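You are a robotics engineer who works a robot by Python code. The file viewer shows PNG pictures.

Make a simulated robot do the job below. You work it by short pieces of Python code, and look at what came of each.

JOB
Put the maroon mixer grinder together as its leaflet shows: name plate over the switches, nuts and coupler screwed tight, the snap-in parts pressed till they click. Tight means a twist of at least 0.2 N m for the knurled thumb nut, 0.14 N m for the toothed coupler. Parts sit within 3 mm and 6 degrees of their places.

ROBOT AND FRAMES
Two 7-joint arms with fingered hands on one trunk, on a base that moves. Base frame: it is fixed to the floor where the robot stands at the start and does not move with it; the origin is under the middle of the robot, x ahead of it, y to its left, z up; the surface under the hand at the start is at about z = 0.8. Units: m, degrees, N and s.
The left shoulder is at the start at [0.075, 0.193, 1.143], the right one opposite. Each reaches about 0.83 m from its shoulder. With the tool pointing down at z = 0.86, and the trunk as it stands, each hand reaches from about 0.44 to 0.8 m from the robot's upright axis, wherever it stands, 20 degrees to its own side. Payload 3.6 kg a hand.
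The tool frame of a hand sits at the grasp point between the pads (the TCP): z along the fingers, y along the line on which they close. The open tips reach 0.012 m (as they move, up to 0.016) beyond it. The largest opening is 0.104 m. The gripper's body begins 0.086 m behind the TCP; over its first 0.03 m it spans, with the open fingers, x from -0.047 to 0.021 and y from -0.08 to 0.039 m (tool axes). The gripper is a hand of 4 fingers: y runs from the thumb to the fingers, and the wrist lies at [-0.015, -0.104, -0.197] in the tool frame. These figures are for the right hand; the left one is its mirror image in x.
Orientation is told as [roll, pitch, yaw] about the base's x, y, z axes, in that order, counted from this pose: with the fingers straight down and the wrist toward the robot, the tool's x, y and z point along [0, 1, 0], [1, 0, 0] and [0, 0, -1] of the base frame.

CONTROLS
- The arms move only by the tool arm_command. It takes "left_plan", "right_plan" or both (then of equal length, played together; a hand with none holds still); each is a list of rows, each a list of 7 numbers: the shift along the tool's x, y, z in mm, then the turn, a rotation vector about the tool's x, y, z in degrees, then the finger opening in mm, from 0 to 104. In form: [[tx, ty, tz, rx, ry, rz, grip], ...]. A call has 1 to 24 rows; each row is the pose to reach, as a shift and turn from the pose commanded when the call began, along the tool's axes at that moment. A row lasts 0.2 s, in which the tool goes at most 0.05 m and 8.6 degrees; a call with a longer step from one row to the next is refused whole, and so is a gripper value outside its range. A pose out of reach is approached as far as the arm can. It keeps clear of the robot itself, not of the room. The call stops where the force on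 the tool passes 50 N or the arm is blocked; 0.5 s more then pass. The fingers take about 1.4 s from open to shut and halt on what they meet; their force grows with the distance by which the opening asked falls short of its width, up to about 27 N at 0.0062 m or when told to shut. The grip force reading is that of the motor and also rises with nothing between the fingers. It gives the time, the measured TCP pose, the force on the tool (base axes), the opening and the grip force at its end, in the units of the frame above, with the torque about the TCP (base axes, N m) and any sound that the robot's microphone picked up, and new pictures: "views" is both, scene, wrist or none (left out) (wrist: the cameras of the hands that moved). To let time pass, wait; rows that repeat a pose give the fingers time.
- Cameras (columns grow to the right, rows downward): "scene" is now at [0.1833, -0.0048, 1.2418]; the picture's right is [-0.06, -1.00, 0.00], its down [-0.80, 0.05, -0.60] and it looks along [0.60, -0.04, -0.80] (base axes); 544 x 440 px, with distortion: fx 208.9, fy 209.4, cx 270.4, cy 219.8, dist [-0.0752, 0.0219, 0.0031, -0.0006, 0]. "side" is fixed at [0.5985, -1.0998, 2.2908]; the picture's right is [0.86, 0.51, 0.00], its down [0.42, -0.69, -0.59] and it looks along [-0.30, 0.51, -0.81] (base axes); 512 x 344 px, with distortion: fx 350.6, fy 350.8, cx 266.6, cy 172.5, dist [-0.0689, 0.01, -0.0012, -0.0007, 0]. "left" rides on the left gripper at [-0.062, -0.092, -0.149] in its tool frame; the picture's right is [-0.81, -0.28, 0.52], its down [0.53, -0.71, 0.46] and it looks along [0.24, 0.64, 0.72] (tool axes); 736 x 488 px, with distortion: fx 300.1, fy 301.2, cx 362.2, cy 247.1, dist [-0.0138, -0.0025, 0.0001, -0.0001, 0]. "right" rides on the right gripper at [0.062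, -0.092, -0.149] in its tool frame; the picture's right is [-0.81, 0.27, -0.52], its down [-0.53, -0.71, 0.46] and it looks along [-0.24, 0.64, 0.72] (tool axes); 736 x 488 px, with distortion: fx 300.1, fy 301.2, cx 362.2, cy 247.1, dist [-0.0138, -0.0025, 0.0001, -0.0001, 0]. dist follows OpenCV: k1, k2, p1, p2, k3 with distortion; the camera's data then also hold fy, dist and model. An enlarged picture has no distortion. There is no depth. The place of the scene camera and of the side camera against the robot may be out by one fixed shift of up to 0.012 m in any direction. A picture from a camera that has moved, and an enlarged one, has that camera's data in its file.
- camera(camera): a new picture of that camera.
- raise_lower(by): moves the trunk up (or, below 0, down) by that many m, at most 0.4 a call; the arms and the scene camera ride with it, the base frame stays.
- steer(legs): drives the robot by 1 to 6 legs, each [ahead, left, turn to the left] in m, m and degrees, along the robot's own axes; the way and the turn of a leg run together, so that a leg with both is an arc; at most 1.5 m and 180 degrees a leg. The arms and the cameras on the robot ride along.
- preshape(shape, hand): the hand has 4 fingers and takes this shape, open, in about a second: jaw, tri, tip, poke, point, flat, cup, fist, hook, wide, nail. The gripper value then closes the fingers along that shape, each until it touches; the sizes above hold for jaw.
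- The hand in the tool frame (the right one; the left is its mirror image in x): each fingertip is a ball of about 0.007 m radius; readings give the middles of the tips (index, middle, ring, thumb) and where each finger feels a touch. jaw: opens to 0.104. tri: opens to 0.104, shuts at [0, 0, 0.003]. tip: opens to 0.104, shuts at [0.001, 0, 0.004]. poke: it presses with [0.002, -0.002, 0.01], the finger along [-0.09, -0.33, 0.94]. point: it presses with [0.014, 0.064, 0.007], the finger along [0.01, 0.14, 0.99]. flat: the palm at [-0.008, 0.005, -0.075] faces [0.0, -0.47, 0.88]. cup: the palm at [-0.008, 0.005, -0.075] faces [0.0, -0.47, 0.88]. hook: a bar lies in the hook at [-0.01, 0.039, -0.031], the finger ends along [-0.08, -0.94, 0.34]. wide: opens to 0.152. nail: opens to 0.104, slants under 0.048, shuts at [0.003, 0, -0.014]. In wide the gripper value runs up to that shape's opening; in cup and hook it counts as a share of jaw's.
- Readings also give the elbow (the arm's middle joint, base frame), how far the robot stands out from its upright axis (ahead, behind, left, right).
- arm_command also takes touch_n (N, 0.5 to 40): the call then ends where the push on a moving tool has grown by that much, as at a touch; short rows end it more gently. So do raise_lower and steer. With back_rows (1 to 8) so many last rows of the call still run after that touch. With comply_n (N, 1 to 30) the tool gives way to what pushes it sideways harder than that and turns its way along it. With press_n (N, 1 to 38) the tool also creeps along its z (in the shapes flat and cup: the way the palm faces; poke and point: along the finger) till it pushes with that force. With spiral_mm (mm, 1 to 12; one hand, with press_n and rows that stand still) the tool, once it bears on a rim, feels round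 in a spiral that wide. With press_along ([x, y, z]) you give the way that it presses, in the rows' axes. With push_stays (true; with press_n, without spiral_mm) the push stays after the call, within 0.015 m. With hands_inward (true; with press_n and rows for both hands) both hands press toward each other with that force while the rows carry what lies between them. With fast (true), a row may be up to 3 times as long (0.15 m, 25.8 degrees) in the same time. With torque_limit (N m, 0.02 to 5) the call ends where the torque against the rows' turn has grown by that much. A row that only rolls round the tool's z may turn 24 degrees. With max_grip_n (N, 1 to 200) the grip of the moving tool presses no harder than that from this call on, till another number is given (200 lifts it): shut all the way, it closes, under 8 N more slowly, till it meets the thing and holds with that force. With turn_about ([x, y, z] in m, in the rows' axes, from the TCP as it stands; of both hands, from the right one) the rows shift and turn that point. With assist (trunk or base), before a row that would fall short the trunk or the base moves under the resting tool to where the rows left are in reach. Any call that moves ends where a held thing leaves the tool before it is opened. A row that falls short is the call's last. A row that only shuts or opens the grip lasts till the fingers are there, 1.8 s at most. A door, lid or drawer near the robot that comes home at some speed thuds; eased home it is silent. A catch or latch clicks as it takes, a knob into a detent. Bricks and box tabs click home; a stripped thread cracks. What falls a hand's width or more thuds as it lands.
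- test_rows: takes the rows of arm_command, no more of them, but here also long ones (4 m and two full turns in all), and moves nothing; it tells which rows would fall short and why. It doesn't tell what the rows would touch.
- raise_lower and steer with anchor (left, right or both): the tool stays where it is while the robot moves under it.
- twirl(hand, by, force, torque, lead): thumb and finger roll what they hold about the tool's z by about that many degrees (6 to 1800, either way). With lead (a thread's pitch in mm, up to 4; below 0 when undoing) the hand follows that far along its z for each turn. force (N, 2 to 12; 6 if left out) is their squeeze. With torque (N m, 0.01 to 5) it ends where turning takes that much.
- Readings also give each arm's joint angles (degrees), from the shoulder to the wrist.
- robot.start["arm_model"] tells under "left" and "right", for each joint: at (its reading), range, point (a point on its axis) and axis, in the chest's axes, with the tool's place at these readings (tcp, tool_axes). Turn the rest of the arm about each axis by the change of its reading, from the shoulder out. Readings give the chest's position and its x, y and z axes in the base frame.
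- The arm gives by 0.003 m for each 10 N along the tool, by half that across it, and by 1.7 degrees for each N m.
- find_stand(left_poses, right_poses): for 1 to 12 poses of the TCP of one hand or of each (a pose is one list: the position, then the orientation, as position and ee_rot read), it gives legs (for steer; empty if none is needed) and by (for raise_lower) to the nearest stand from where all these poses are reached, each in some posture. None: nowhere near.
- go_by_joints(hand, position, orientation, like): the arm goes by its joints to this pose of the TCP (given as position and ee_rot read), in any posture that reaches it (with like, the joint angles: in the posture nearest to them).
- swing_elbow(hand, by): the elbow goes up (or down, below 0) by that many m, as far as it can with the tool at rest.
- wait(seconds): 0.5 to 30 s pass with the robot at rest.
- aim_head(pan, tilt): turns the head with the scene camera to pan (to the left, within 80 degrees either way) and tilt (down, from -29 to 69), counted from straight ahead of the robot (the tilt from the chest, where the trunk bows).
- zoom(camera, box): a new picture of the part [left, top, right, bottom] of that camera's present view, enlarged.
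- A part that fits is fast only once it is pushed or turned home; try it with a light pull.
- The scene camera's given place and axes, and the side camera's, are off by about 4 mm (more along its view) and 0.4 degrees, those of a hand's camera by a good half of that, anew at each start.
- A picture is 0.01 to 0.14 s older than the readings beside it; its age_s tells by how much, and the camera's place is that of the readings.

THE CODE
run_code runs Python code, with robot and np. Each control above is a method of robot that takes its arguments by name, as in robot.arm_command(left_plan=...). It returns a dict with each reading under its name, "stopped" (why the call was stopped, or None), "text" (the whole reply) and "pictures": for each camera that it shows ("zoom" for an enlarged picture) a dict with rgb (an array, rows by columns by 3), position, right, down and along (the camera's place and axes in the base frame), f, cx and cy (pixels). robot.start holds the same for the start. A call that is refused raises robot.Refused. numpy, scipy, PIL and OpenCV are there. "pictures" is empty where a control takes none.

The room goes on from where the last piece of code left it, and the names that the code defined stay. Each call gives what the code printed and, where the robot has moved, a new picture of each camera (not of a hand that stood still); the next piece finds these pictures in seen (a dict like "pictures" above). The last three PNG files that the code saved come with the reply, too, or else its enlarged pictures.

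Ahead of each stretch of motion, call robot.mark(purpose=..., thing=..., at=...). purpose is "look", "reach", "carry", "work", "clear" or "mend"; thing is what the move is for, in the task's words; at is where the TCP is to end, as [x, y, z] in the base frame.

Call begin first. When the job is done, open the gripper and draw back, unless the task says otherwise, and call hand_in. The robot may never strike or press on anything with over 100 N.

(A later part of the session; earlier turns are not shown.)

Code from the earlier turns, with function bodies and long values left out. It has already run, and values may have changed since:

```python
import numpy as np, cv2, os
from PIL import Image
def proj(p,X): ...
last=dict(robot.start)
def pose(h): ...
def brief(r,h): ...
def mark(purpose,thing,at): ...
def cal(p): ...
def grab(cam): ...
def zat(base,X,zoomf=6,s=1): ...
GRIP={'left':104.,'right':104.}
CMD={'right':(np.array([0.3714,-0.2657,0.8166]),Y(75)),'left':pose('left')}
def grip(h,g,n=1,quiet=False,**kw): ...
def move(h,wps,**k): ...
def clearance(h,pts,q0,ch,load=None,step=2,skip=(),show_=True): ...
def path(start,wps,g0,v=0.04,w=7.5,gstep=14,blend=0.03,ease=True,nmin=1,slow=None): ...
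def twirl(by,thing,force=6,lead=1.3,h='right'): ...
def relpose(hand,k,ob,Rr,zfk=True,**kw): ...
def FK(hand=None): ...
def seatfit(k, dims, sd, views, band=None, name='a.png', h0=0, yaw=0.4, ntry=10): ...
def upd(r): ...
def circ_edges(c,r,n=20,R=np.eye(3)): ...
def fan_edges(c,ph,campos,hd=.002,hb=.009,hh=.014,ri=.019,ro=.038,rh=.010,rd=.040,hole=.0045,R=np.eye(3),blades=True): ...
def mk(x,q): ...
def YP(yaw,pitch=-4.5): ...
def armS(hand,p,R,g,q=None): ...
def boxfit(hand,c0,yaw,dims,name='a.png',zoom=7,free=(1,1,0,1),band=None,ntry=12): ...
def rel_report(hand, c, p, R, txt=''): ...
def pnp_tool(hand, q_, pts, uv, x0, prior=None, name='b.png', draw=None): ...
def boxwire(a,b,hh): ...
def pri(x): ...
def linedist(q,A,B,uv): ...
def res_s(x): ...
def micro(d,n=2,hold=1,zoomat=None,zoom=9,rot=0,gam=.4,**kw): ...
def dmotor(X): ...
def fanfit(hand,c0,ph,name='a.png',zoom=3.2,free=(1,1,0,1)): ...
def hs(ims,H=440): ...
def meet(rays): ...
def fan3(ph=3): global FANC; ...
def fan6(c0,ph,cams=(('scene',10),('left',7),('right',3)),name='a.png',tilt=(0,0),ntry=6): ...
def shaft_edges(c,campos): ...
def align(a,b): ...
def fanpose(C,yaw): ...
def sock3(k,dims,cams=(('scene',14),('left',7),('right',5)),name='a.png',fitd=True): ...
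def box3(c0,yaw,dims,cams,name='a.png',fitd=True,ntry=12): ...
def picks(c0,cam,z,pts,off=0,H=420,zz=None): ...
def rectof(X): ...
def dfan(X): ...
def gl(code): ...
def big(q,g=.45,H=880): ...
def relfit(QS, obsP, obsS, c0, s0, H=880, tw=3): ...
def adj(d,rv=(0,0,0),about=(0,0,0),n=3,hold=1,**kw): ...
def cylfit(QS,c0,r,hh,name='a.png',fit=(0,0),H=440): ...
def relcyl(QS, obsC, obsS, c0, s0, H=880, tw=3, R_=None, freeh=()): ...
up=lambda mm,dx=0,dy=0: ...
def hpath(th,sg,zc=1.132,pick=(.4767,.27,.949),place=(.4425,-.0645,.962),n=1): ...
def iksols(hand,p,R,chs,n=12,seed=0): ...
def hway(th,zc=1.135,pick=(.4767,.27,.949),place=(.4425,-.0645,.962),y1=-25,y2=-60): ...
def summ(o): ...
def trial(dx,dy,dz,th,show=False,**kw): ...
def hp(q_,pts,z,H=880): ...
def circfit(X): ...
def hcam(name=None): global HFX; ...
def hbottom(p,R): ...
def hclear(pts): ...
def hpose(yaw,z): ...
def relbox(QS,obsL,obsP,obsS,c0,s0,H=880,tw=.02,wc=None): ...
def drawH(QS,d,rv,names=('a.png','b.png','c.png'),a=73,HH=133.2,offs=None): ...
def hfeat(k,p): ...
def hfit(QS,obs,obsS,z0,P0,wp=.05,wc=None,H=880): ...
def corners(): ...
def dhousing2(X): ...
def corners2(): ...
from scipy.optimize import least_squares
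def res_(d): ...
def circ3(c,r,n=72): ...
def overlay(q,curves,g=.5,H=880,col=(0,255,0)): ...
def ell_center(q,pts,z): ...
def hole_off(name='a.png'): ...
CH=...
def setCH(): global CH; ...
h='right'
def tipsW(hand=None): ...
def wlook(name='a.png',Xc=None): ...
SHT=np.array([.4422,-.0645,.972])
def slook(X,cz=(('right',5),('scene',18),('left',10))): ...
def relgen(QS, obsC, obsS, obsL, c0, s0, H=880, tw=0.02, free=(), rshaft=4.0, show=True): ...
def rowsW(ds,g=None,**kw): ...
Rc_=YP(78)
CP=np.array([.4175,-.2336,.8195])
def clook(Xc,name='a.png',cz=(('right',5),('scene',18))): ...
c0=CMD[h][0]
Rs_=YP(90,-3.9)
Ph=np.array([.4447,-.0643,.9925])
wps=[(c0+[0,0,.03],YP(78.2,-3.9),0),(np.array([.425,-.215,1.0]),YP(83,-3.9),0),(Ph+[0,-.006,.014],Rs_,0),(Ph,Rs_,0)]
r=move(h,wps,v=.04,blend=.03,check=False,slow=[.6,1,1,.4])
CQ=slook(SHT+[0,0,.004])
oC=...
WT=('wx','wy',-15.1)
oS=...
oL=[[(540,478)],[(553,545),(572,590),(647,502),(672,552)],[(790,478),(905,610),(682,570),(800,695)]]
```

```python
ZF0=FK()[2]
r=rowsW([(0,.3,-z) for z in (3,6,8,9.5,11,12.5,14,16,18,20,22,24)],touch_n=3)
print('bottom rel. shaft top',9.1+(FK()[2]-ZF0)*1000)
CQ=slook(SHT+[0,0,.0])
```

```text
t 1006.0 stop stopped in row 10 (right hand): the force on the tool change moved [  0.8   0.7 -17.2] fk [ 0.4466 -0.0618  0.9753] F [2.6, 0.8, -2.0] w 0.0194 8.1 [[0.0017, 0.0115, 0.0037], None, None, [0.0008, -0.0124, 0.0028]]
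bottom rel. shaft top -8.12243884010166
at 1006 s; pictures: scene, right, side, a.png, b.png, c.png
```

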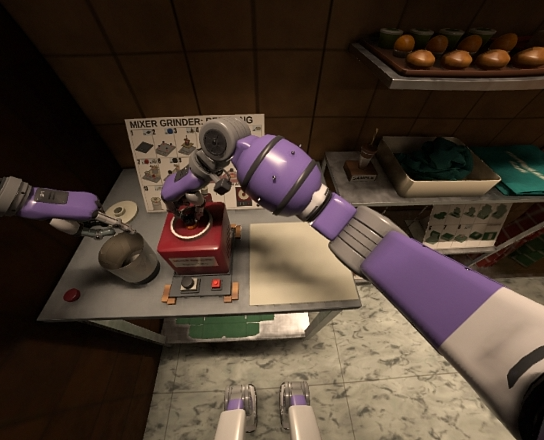

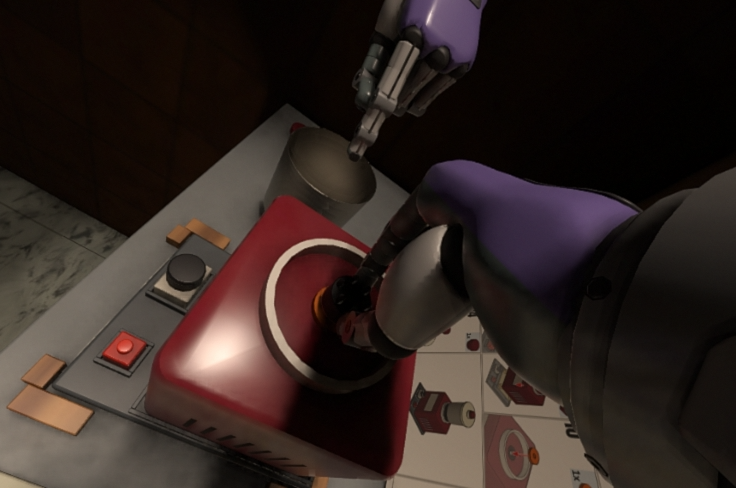

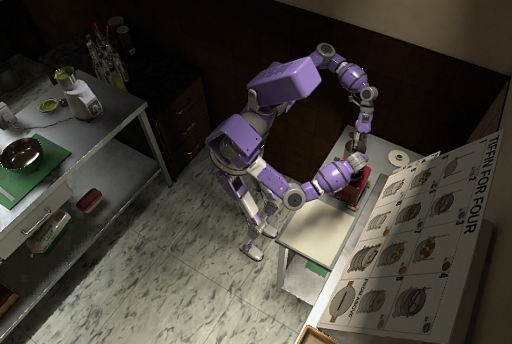

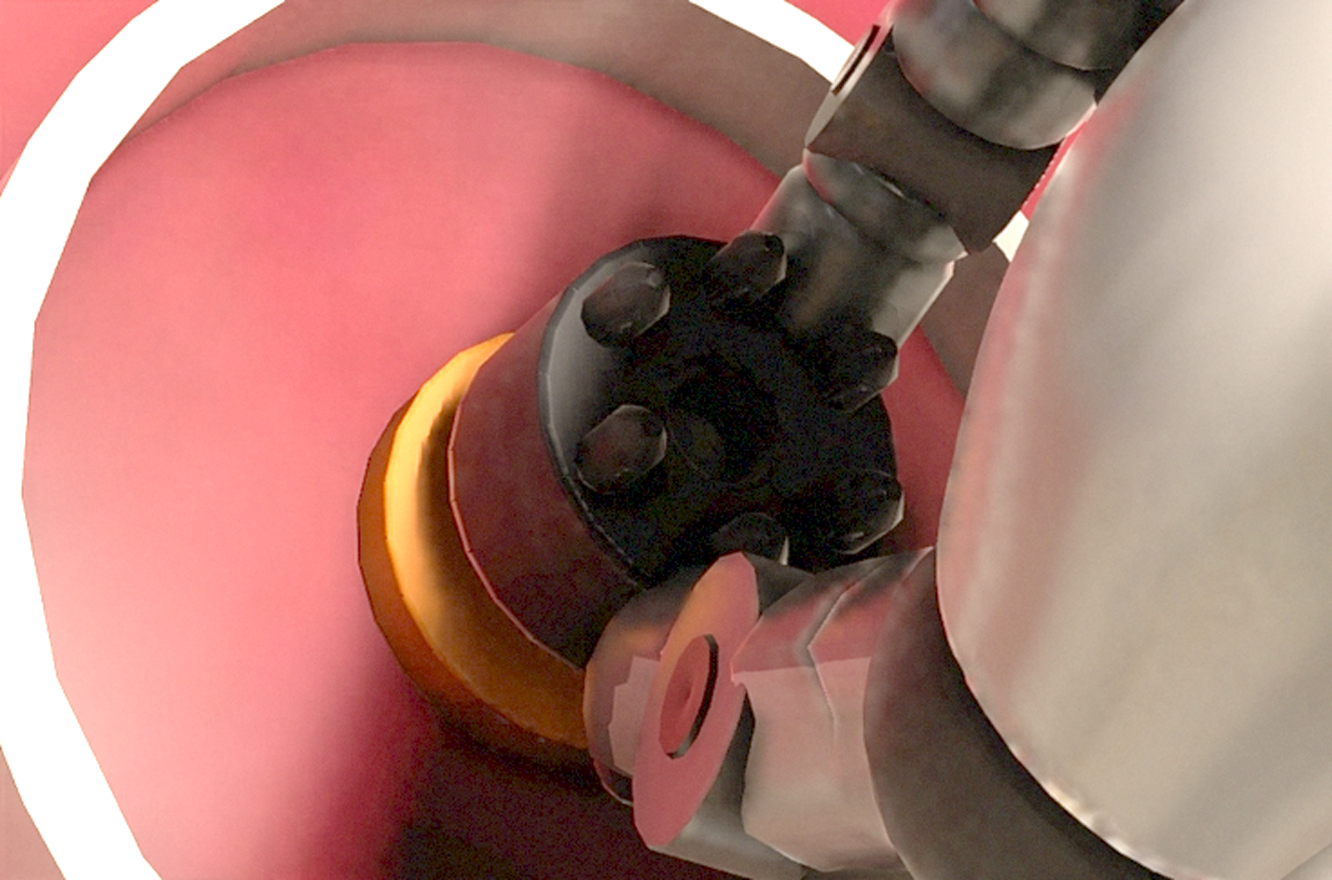

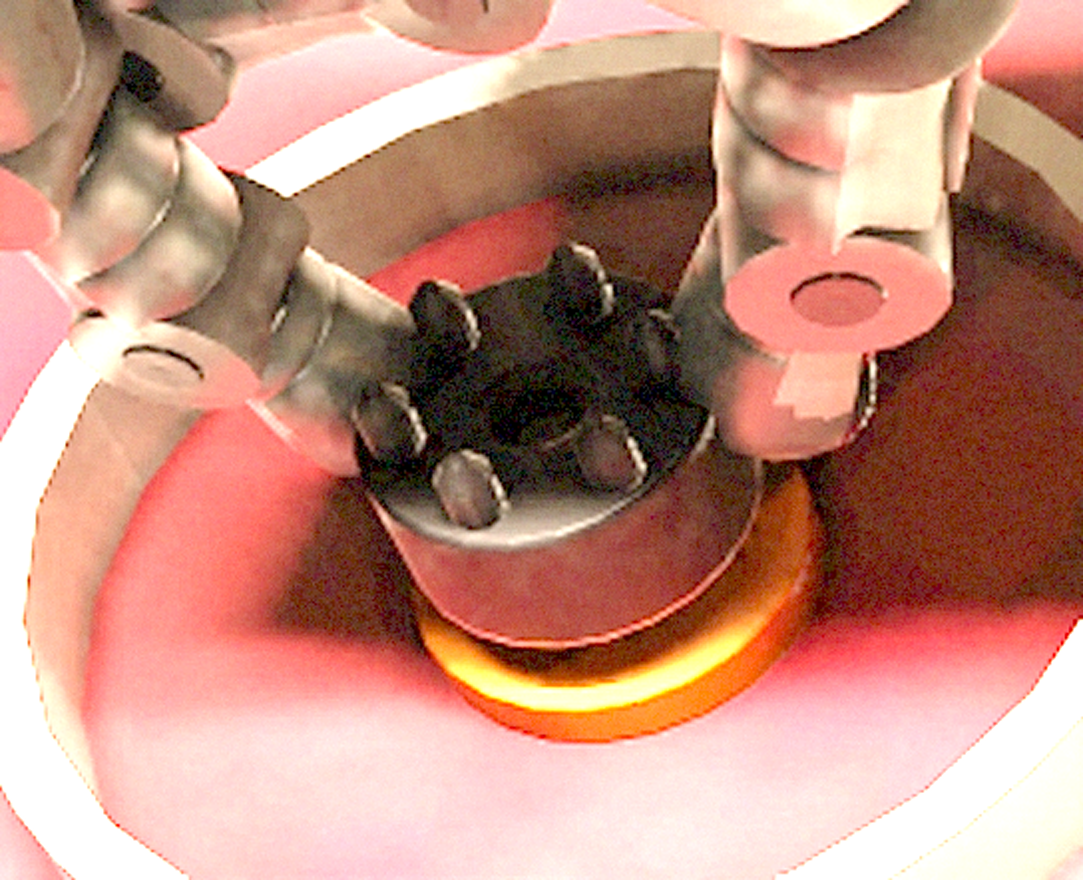

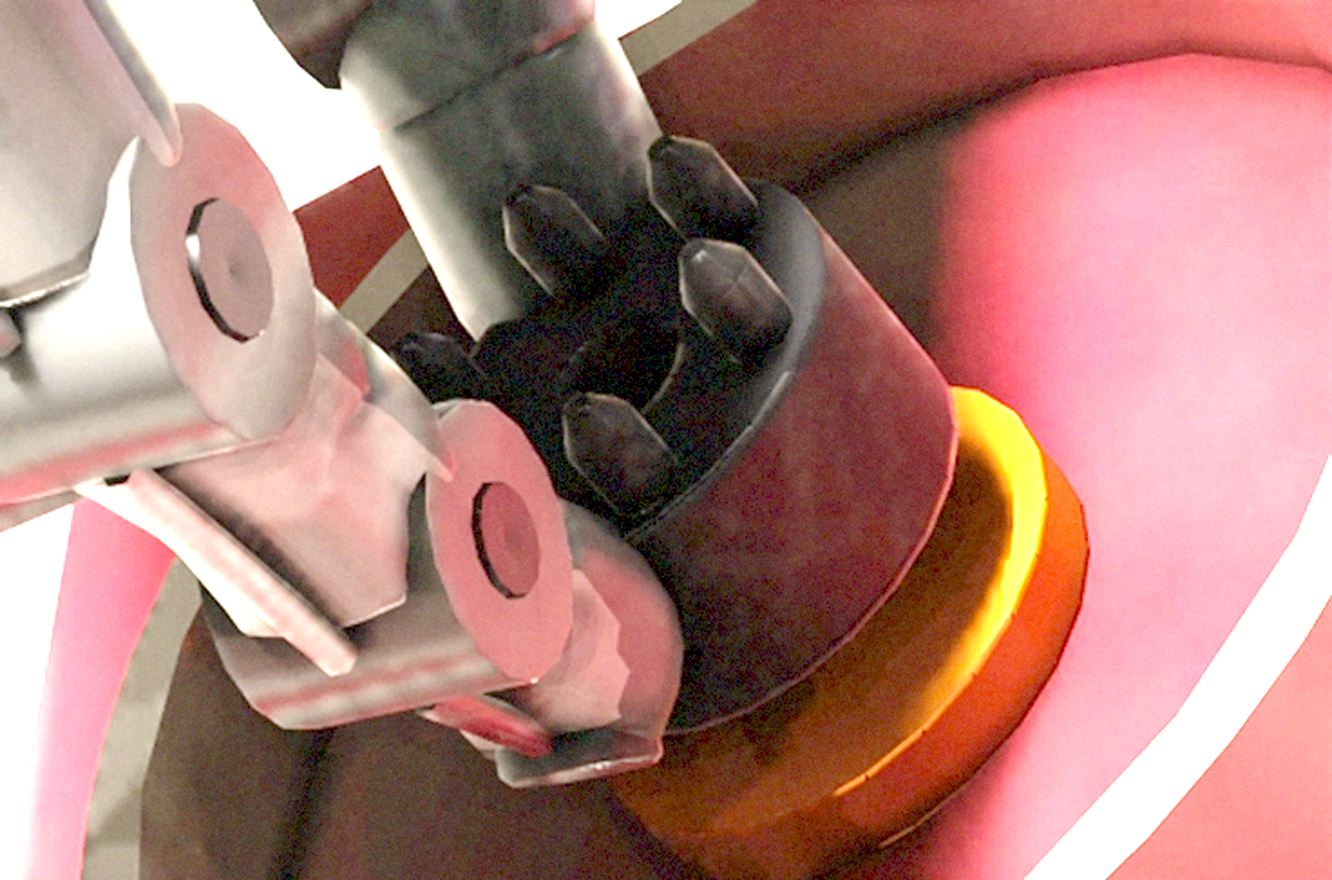

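```python
WT=(.31,-.17,-15.1)
oC=[[(13,14,[(538,380),(548,325),(585,272),(635,242),(680,235),(895,465),(545,440),(575,510),(625,572)]),(0,14,[(460,405),(447,455),(451,505),(470,560),(500,605),(535,642)])],
    [(13,14,[(358,465),(383,510),(435,540),(495,552),(565,540),(645,500),(700,452),(520,275)]),(0,14,[(430,605),(475,638),(535,650),(605,640),(680,605),(735,552),(762,490)])],
    [(13,14,[(827,265),(812,330),(790,378),(752,428),(700,490),(650,528),(800,205)]),(0,14,[(958,425),(945,500),(905,575),(850,640),(800,680),(745,713),(680,733)])]]
oS=[[(WT,16,[(385,490),(400,430),(430,380),(475,346),(390,550),(420,625),(470,688),(540,735)])],
    [(WT,16,[(420,635),(470,685),(555,713),(640,700),(730,650),(790,580),(810,510)])],
    [(WT,16,[(960,387),(1000,402),(1038,445),(1046,510),(1020,600),(978,672),(922,730),(868,775)])]]
e,tl=relgen(CQ,oC,oS,None,SHT+[0,.0,-.008],SHT); print('gap',e[2]+15.1)
```

```text
part - seat (mm) [-0.12  0.11 -8.73] tilt [1.4 0.9] cam off [1.7 0.5 0.4 0.3 0.1 0. ] {} rms 0.13
gap 6.371741308022953
at 1006 s; pictures: none, as the robot has not moved
```

```python
r=twirl(720,'coupler',force=6,lead=1.3); print(r['text'][r['text'].find('head pan'):]); print(FK())
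CQ=slook(SHT+[0,0,-.003])
```

```text
t=1043.9 stop=None pos=[0.447, -0.064, 0.9744] rot=[-0.2, -3.7, 90.1] F=[0.4, 0.0, 0.0] T=[0.01, 0.0, -0.01] w=0.0245 g=0.0
   q=[68.0, 1.0, -52.2, 82.0, 62.7, -76.8, -31.3] elbow=[0.2963, -0.402, 1.0799]
   > right_touch: [[0.0071, 0.0143, 0.0034], -, -, -]
   > fingers rolled: 722.0
   > strokes: 19
[[0.0075, 0.0202, 0.0042], [-0.0079, -0.0026, -0.0518], [-0.0253, -0.0062, -0.0581], [-0.0076, -0.0188, 0.004]]
head pan, tilt: [-3.4, 53.0]
fingers rolled: 722.0
strokes: 19
[ 0.4466 -0.0628  0.9731]
at 1044 s; pictures: scene, right, side, a.png, b.png, c.png
```

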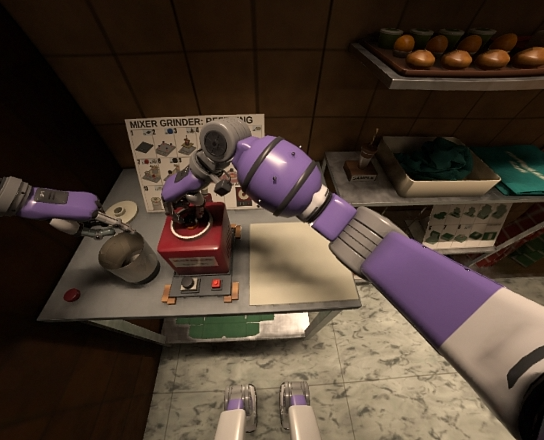

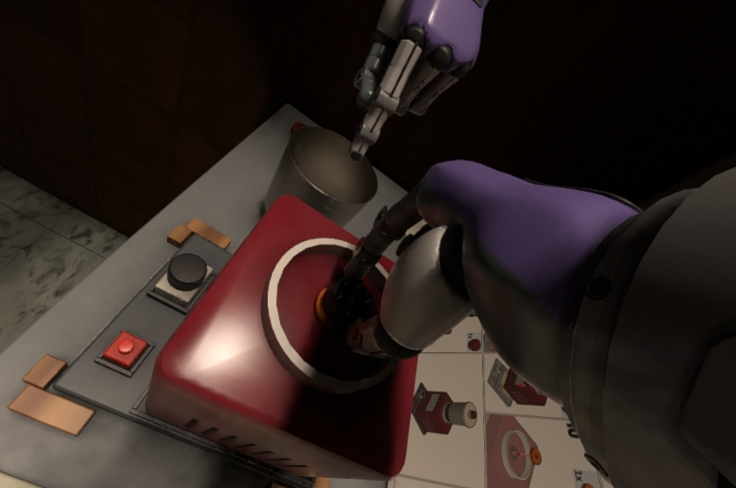

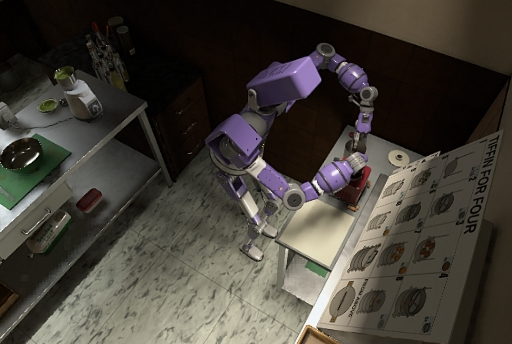

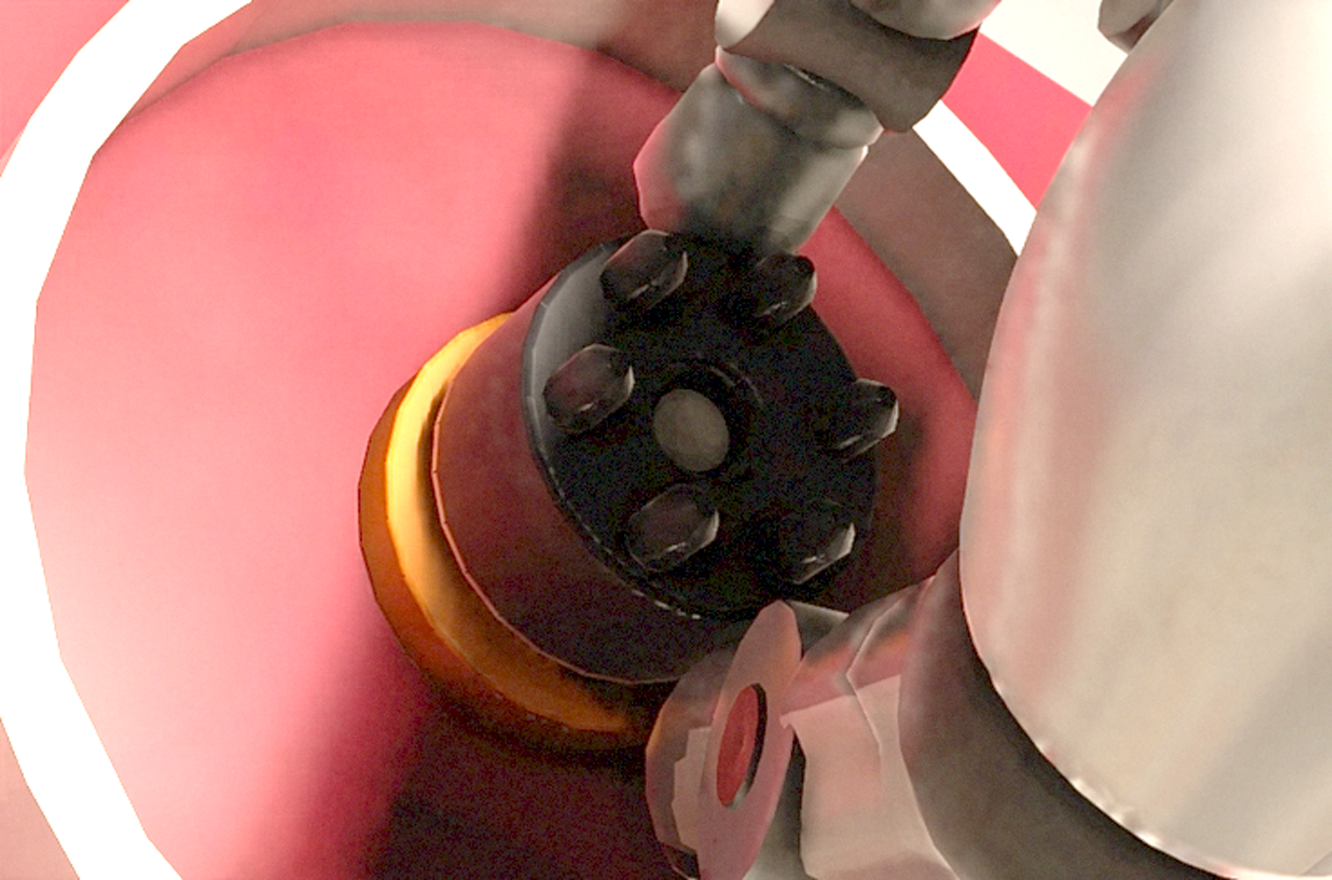

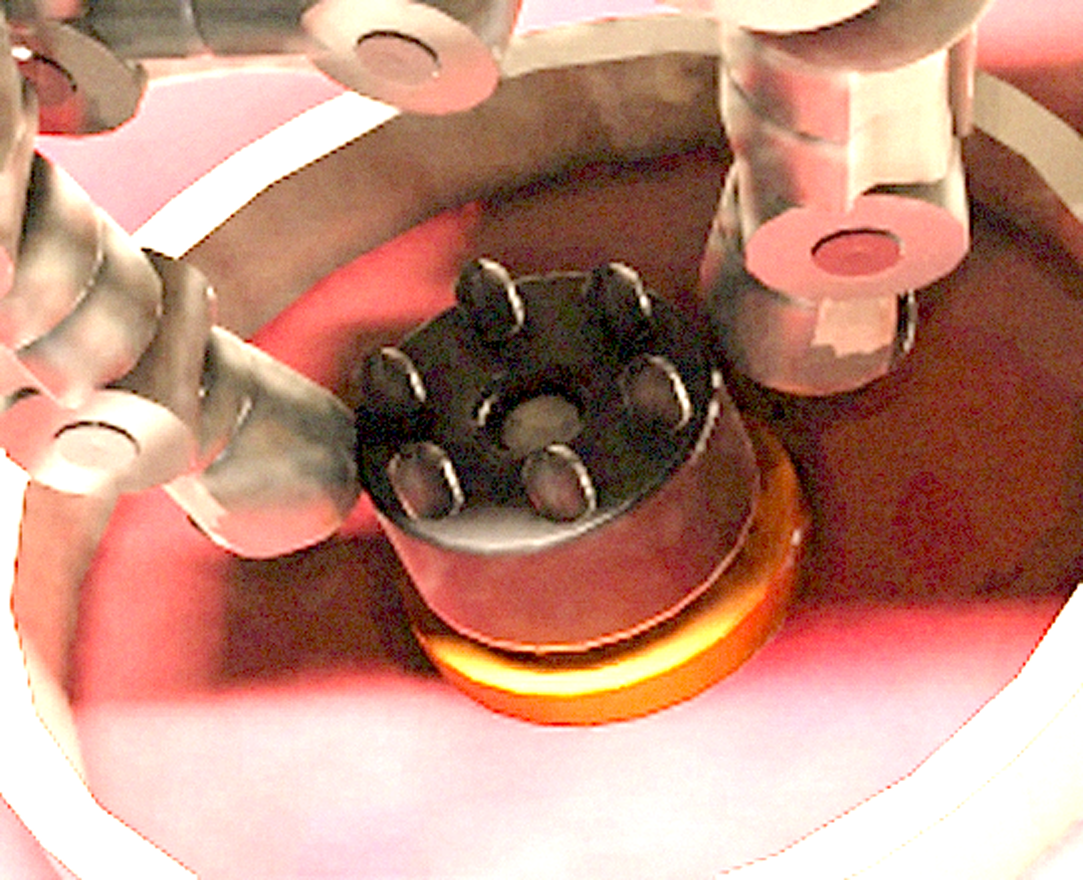

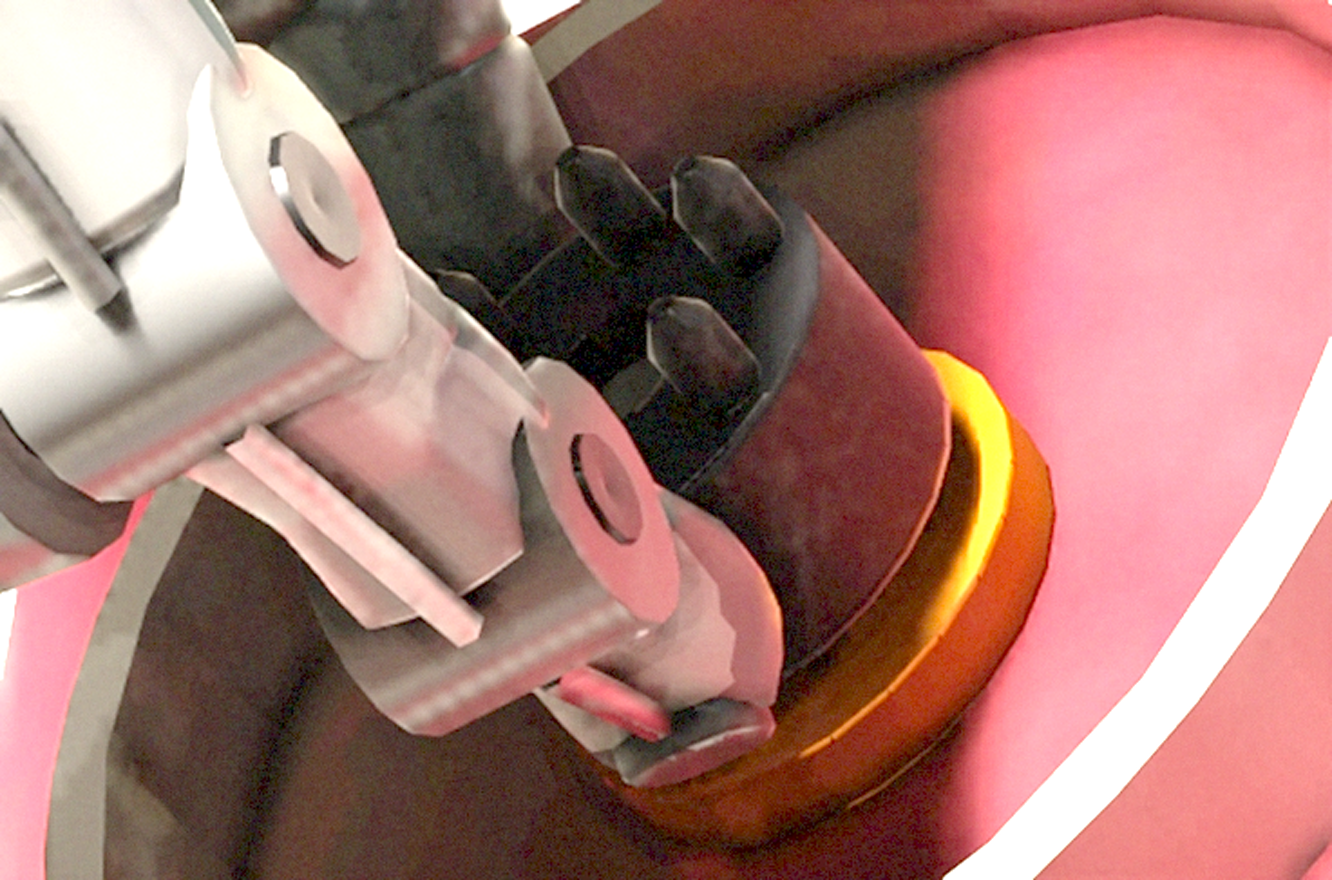

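```python
oC=[[(13,14,[(521,370),(532,315),(560,272),(600,245),(875,490),(528,430),(555,500),(600,560),(650,598),(700,617),(835,340)]),(0,14,[(447,385),(433,435),(433,485),(447,545),(472,590),(505,625),(545,655),(600,678),(650,684)])],
    [(13,14,[(360,480),(385,520),(435,548),(495,556),(565,540),(640,502),(700,448),(722,390),(560,275),(420,325)]),(0,14,[(430,610),(475,640),(535,654),(605,643),(680,605),(735,552),(760,490)])],
    [(13,14,[(820,265),(805,335),(775,392),(740,440),(700,480),(800,205)]),(0,14,[(948,410),(945,470),(920,535),(880,595),(830,645),(790,675)])]]
oS=[[(WT,16,[(386,470),(398,410),(425,365),(470,328),(390,530),(415,600),(470,668),(530,712),(600,732)])],
    [(WT,16,[(415,630),(465,672),(545,696),(630,685),(720,635),(775,565),(795,500)])],
    [(WT,16,[(925,349),(965,362),(1003,405),(1012,460),(998,530),(970,590),(940,640),(890,692),(835,738)])]]
e,tl=relgen(CQ,oC,oS,None,SHT+[0,.0,-.011],SHT); print('gap',e[2]+15.1)
```

```text
part - seat (mm) [ -0.1   -0.02 -11.36] tilt [0.7 0.6] cam off [ 0.4  0.3  0.6  0.3  0.1 -0. ] {} rms 0.16
gap 3.738401802069518
at 1044 s; pictures: none, as the robot has not moved
```

```python
r=twirl(1120,'coupler',force=7,lead=1.4); print(r['text'][r['text'].find('head pan'):]); print(FK())
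CQ=slook(SHT+[0,0,-.005])
```

```text
t=1116.5 stop=the grip shut on nothing pos=[0.433, -0.0772, 0.9688] rot=[-1.7, -2.8, 130.6] F=[-2.0, -1.4, 0.4] T=[-0.01, -0.02, -0.04] w=0.0017 g=19.8
   q=[76.8, -5.4, -54.8, 60.6, 82.4, -91.9, -75.5] elbow=[0.3185, -0.3647, 1.1162]
   > fingers rolled: 709.0
   > strokes: 20
   > stopped: the grip shut on nothing
[[0.0028, 0.0013, 0.002], [-0.0087, -0.0032, -0.0491], [-0.0248, -0.0067, -0.0564], [0.0016, -0.007, 0.0016]]
head pan, tilt: [-3.4, 53.0]
fingers rolled: 709.0
strokes: 20
stopped: the grip shut on nothing
[ 0.4325 -0.0763  0.968 ]
at 1117 s; pictures: scene, right, side, a.png, b.png, c.png
```

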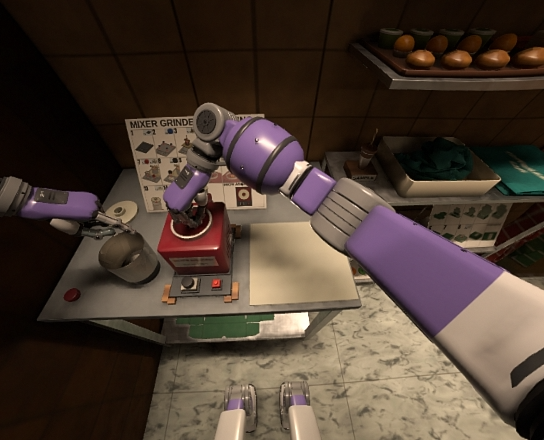

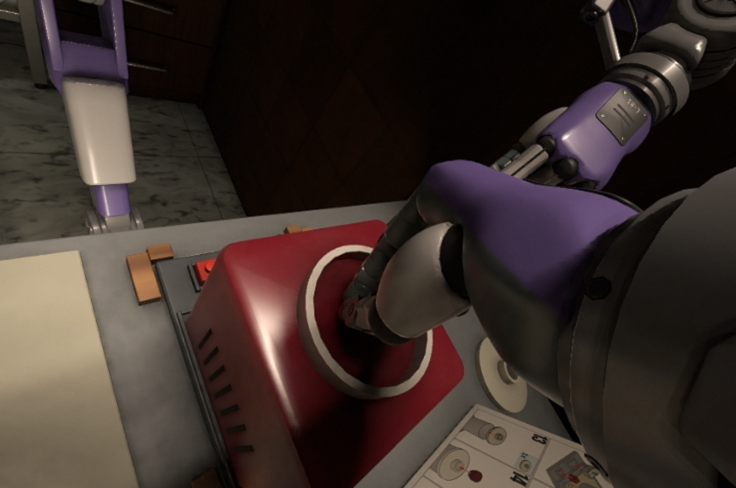

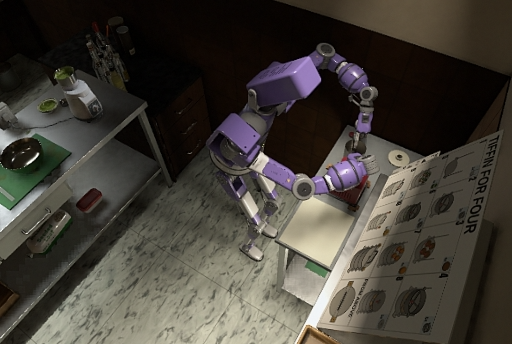

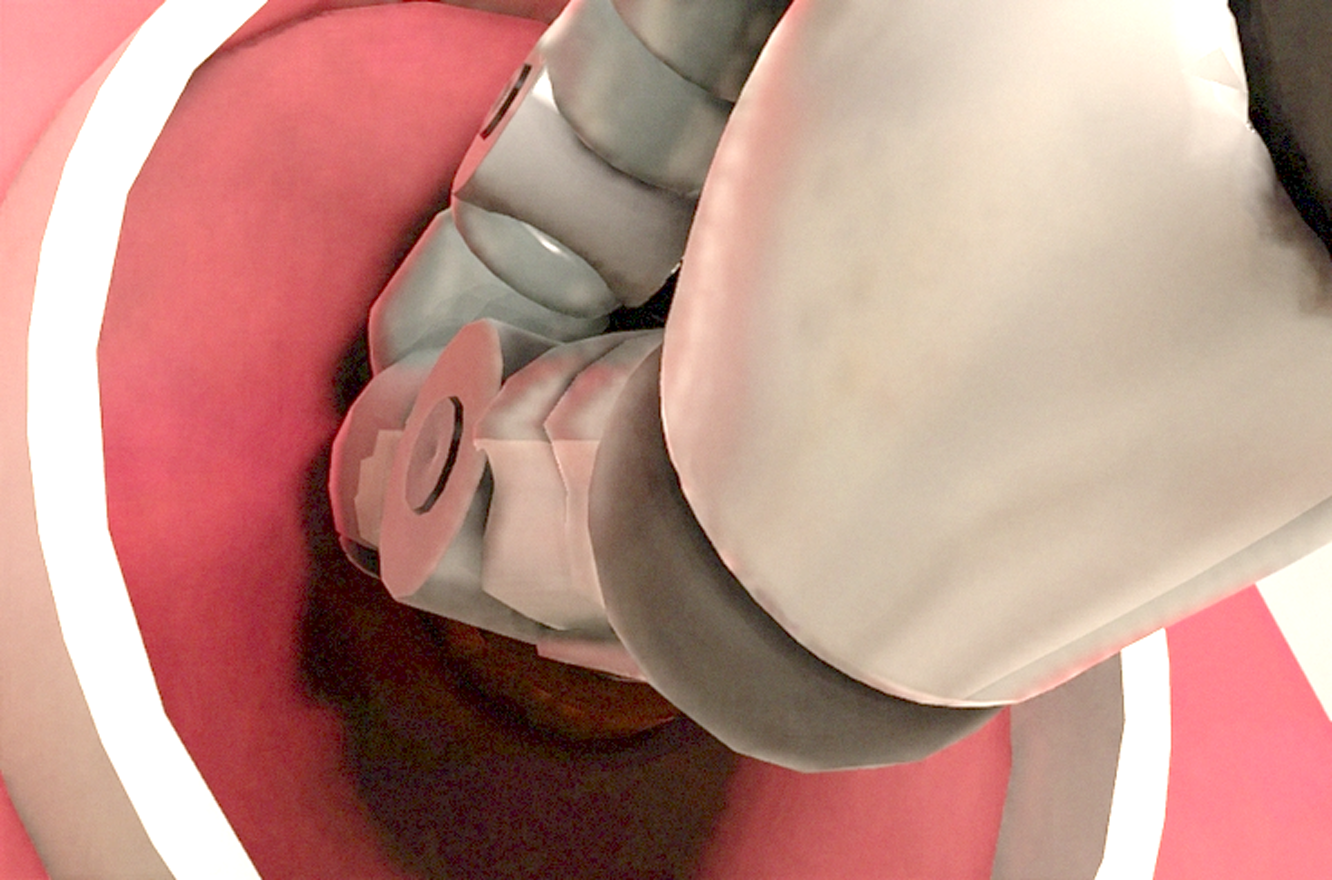

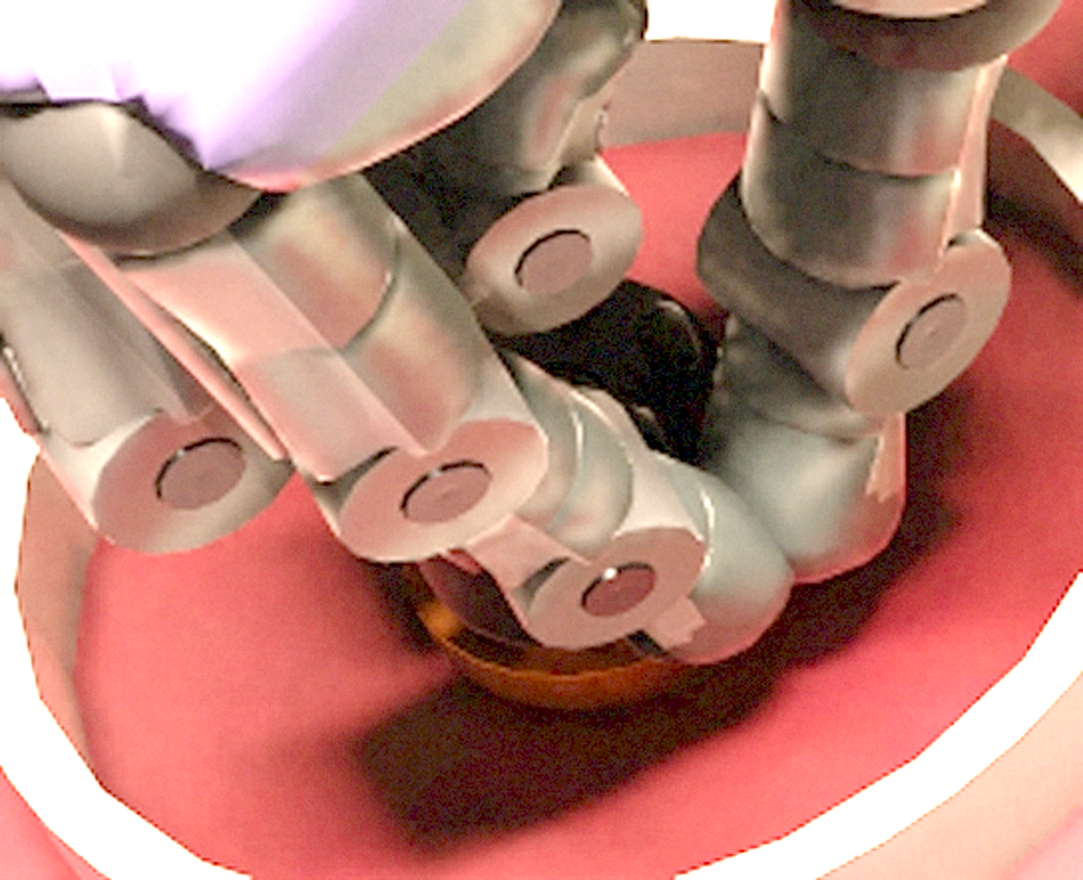

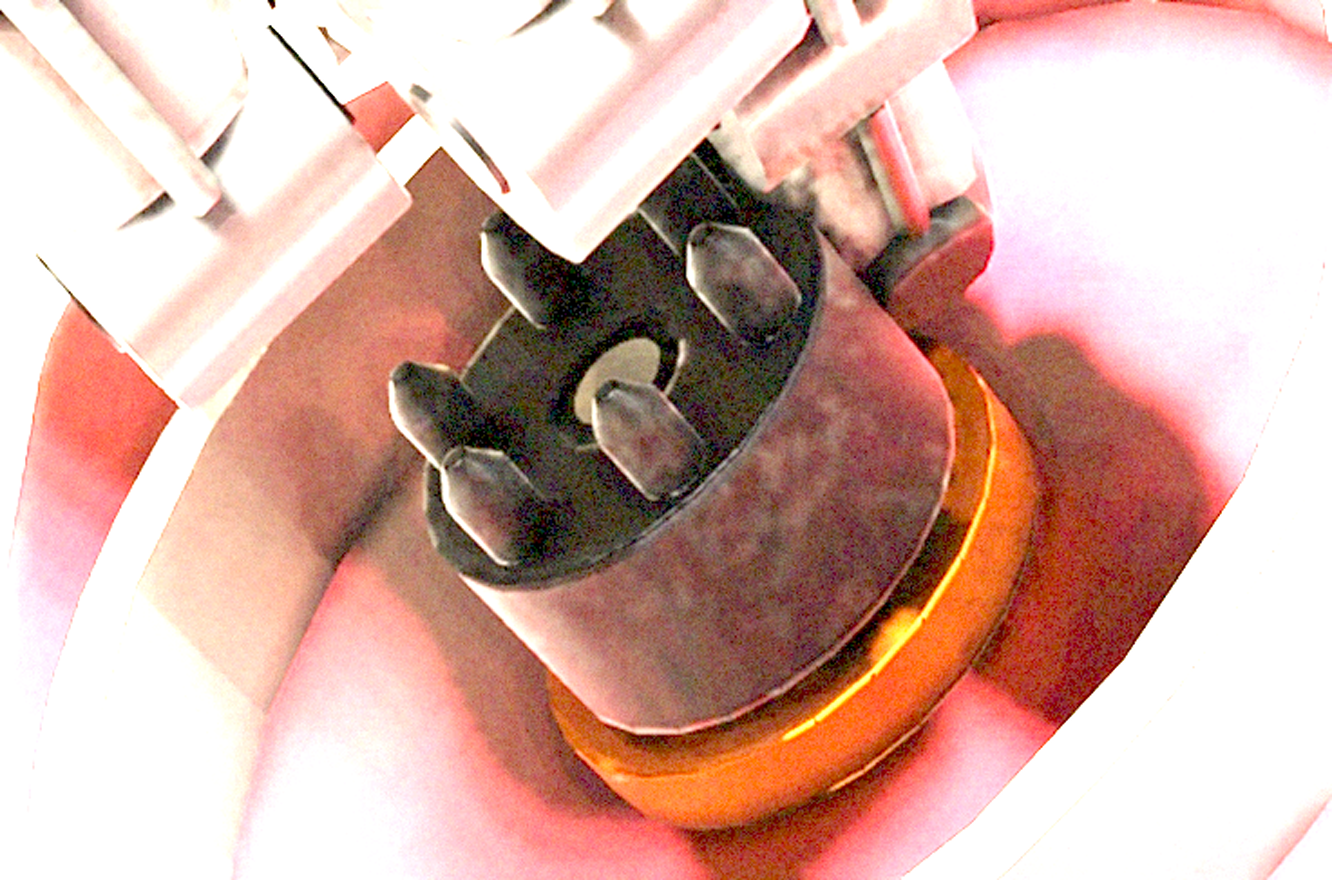

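```python
print(r['text'])
oC=[[(13,14,[(825,265),(812,335),(785,390),(745,445),(700,495),(640,543),(580,577),(520,588),(470,578),(435,545),(424,495),(470,365),(510,315)]),(0,14,[(953,420),(948,480),(925,545),(885,600),(835,655),(775,697),(720,724),(665,735),(620,728)])]]
oS=[[(WT,16,[(960,360),(990,410),(990,470),(965,550),(920,620),(872,675),(820,718),(785,738),(620,780),(570,745),(550,700)])]]
q=CQ[2]
# one view, the coupler known to be on the shaft: solve its height alone
def gapfit(q,oC,oS):
    cq=cal(q); s=880/cq['rgb'].shape[0]; a=np.linspace(0,2*np.pi,361); mmpx=np.linalg.norm(SHT-cq['position'])/cq['f']/s*1000
    def res(x):
        out=[]
        for X,rr,pxs in [((-.1,0,-15.1+x[0]+z),rr,p) for z,rr,p in oC]+list(oS):
            C=(proj(cq,SHT+(np.array(X)+np.column_stack([rr*np.cos(a),rr*np.sin(a),0*a]))/1000)+.5)*s-.5+x[1:3]/mmpx
            for p in pxs:
                j=np.argmin(np.linalg.norm(C[:-1]-p,axis=1)); t=C[j+1]-C[j-1 if j else -2]; t/=np.linalg.norm(t); v=p-C[j]; out.append((t[0]*v[1]-t[1]*v[0])*mmpx)
        return out
    s_=least_squares(res,[1,0,0]); print('gap',np.round(s_.x,2),'rms',round(np.sqrt(np.mean(s_.fun**2)),2)); return s_.x
gapfit(q,oC[0],oS[0])
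S=grab('scene'); Image.fromarray(big(zat(S,np.array([.42,-.04,.87]),3.5),.6)).save('a.png')
Image.fromarray(big(zat(grab('left'),np.array([.42,-.06,.90]),2.2),.5)).save('b.png')
```

```text
time_s: 1116.5
left_position: [0.3894, 0.1169, 0.9887]
left_ee_rot: [1.3, 1.7, -68.1]
left_wrist_force: [0.3, -1.2, 0.0]
left_mean force: [0.18, 0.15, -0.19]
left_ft_torque: [0.01, 0.01, -0.01]
left_width: 0.0
left_grip_force: 0.0
left_shape: point
left_fingertips: [[-0.0137, 0.0627, 0.0003], [0.0093, -0.0066, -0.0571], [0.0255, -0.0101, -0.0627], [-0.0186, 0.0314, -0.0275]]
left_joint angles: [105.3, 86.8, -101.2, 105.4, 117.2, -55.6, -62.5]
left_elbow: [0.0876, 0.2769, 1.2566]
right_position: [0.433, -0.0772, 0.9688]
right_ee_rot: [-1.7, -2.8, 130.6]
right_wrist_force: [-2.0, -1.4, 0.4]
right_mean force: [-4.3, -4.26, 0.35]
right_ft_torque: [-0.01, -0.02, -0.04]
right_width: 0.0017
right_grip_force: 19.8
right_shape: tip
right_fingertips: [[0.0028, 0.0013, 0.002], [-0.0087, -0.0032, -0.0491], [-0.0248, -0.0067, -0.0564], [0.0016, -0.007, 0.0016]]
right_joint angles: [76.8, -5.4, -54.8, 60.6, 82.4, -91.9, -75.5]
right_elbow: [0.3185, -0.3647, 1.1162]
trunk travel left (down, up): [-0.487, 0.049]
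robot x, y, heading: [0.0026, -0.2285, 0.2]
stands out: [0.571, 0.26, 0.572, 0.26]
chest position: [0.0247, -0.2282, 1.2686]
chest axes: [[0.953, 0.0017, -0.3029], [-0.0018, 1.0, 0.0], [0.3029, 0.0005, 0.953]]
head pan, tilt: [-3.4, 53.0]
fingers rolled: 709.0
strokes: 20
stopped: the grip shut on nothing
gap [ 1.85  0.01 -0.02] rms 0.15
at 1117 s; pictures: a.png, b.png
```

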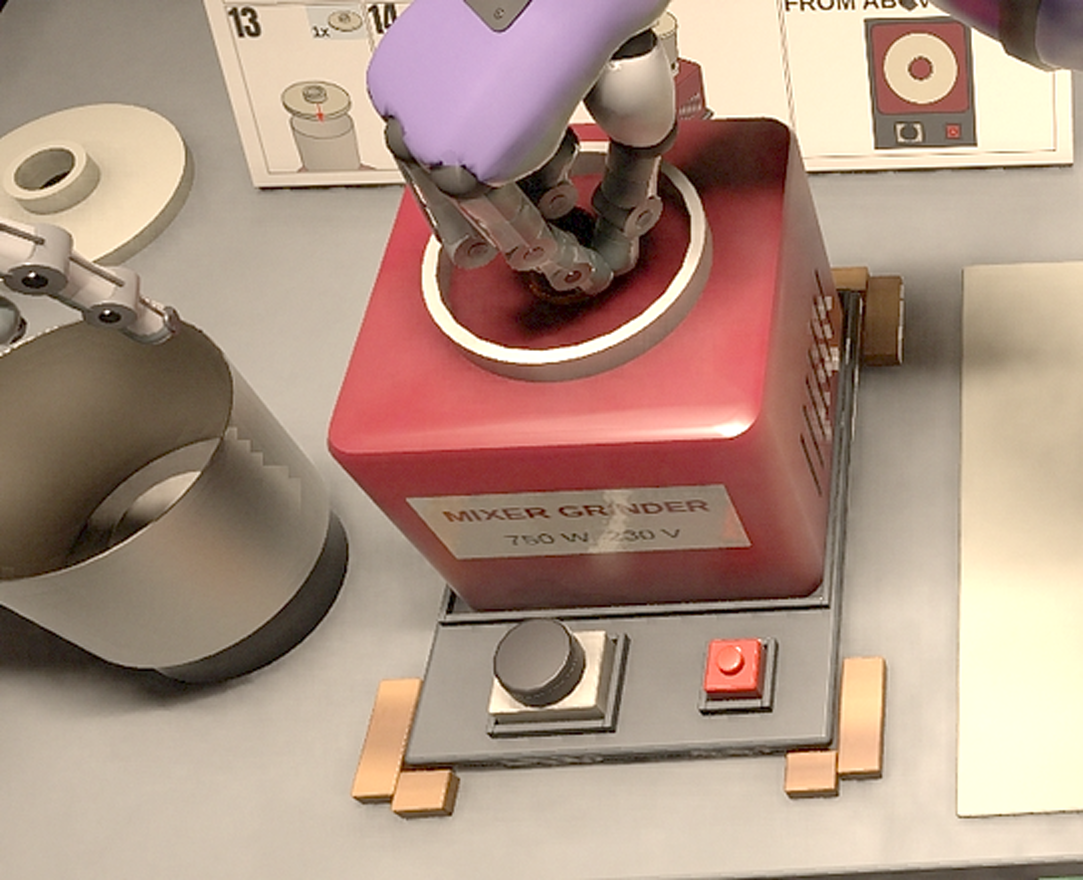

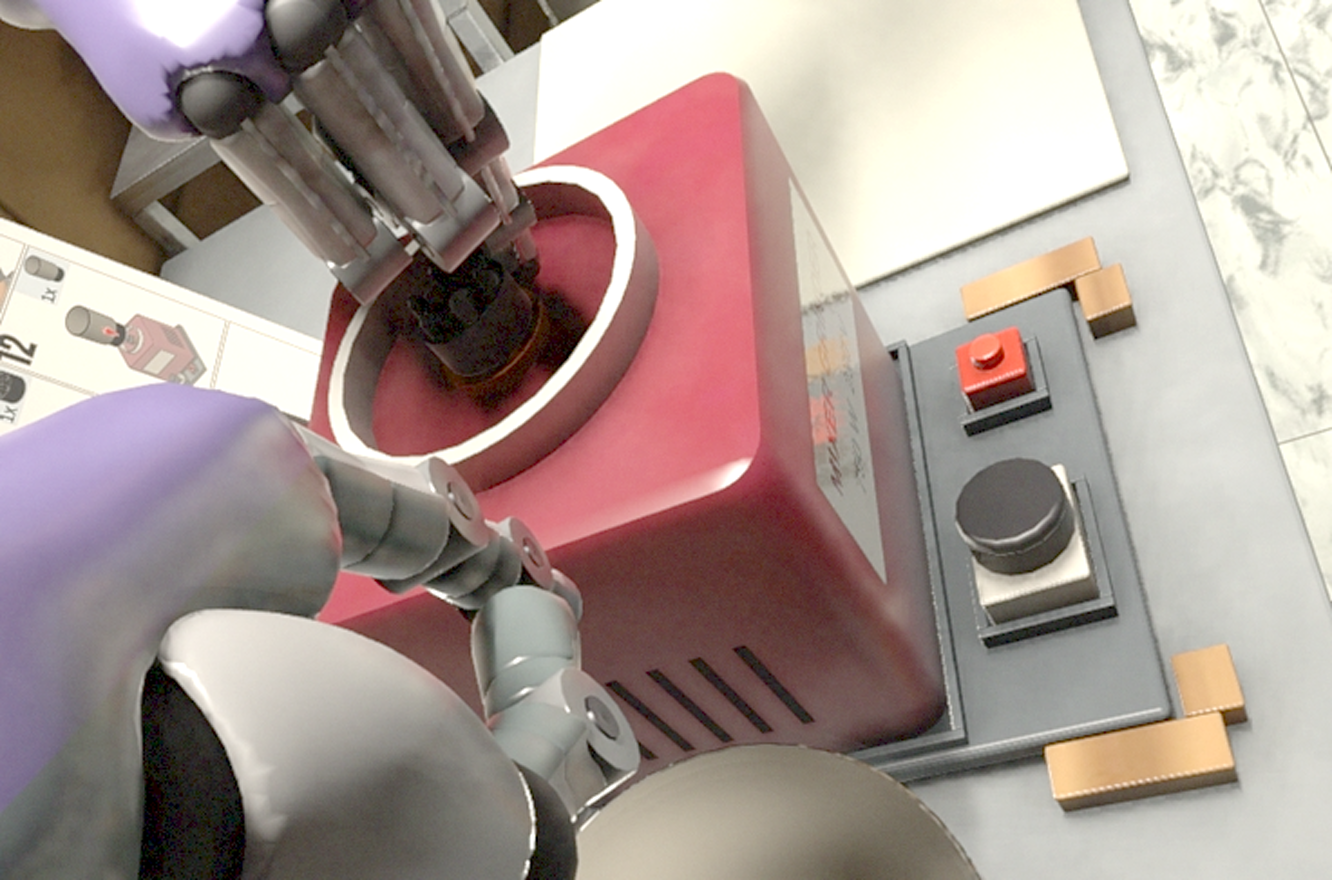

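```python
CMD[h]=(.5*FK()+.5*pose(h)[0],pose(h)[1]); GRIP[h]=2; c0,R0_=CMD[h]
Rt=YP(135,-2); Pt=np.array([.4428,-.0638,.997])
q0=np.array(last['right_joint angles'])
pts=path(CMD[h],[(Pt,Rt,40),(Pt-[0,0,.027],Rt,40),(Pt-[0,0,.027],YP(70,-2),40),(Pt-[0,0,.027],YP(5,-2),40)],40)
o=clearance(h,pts,q0,CH,step=3,skip=('housing','motor'))
mark('mend','coupler',Pt-[0,0,.027])
r=move(h,[(c0+R0_[:,0]*.002+[0,0,.022],R0_,24),(Pt,Rt,60)],v=.012,blend=.01)
r=upd(robot.preshape(shape='tri',hand='right')); GRIP[h]=104; brief(r,h); print(r['right_fingertips'],FK())
CQ=slook(SHT+[0,0,-.005])
```

```text
0 [ 0.439 -0.069  0.986] [ 81  -9 -55  54  84 -95 -78] e0 m14 elb [ 0.32 -0.35  1.14] jar/tip 109
3 [ 0.443 -0.064  0.971] [ 77  -6 -55  60  80 -88 -66] e0 m17 elb [ 0.32 -0.36  1.12] jar/tip 99
6 [ 0.443 -0.064  0.97 ] [ 72   0 -55  77  70 -78 -40] e0 m23 elb [ 0.31 -0.4   1.09] jar/tip 99
9 [ 0.443 -0.064  0.97 ] [ 67   3 -56  89  54 -74 -13] e0 m26 elb [ 0.29 -0.41  1.07] jar/tip 99
12 [ 0.443 -0.064  0.97 ] [ 64   3 -58  97  35 -78  12] e0 m26 elb [ 0.28 -0.41  1.06] jar/tip 103
15 [ 0.443 -0.064  0.97 ] [ 61  -1 -59  99  18 -87  34] e0 m22 elb [ 0.27 -0.39  1.05] jar/tip 110
18 [ 0.443 -0.064  0.97 ] [ 59  -7 -61  97   3 -98  51] e0 m16 elb [ 0.26 -0.35  1.04] jar/tip 120
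20 [ 0.443 -0.064  0.97 ] [  58  -10  -61   95   -2 -102   57] e0 m13 elb [ 0.25 -0.34  1.04] jar/tip 122
  min: wall/cam@20 356, back/wrist@1 291, leaf/tip@17 193, jar/tip@8 98, table/elbow@18 179, trunk/@20 117 | margin 11 err 0.1
t=1118.4 stop=None pos=[0.4434, -0.0641, 0.9986] rot=[0.1, -2.0, 134.8] F=[-0.9, 0.1, -0.9] T=[0.0, 0.01, -0.03] w=0.056 g=0.0
   q=[88.9, -9.3, -66.3, 48.1, 97.0, -90.5, -80.6] elbow=[0.3337, -0.3418, 1.1777]
   > right joints allow a turn about the tool's z of: [190.0, -20.0]
   meas-cmd [ 0.6 -0.3  1.6]
t=1119.3 stop=None pos=[0.4433, -0.0646, 0.9981] rot=[0.2, -2.0, 134.7] F=[-0.2, -0.1, -0.1] T=[-0.01, 0.05, 0.01] w=0.0981 g=0.0
   q=[88.7, -9.1, -66.3, 48.3, 96.9, -90.5, -80.6] elbow=[0.3363, -0.3453, 1.177]
[[0.0075, 0.0582, 0.0033], [-0.0091, 0.0513, 0.0044], [-0.0247, -0.0067, -0.055], [-0.0003, -0.0587, 0.0013]] [ 0.443  -0.0638  0.9968]
at 1119 s; pictures: scene, right, side, a.png, b.png, c.png
```

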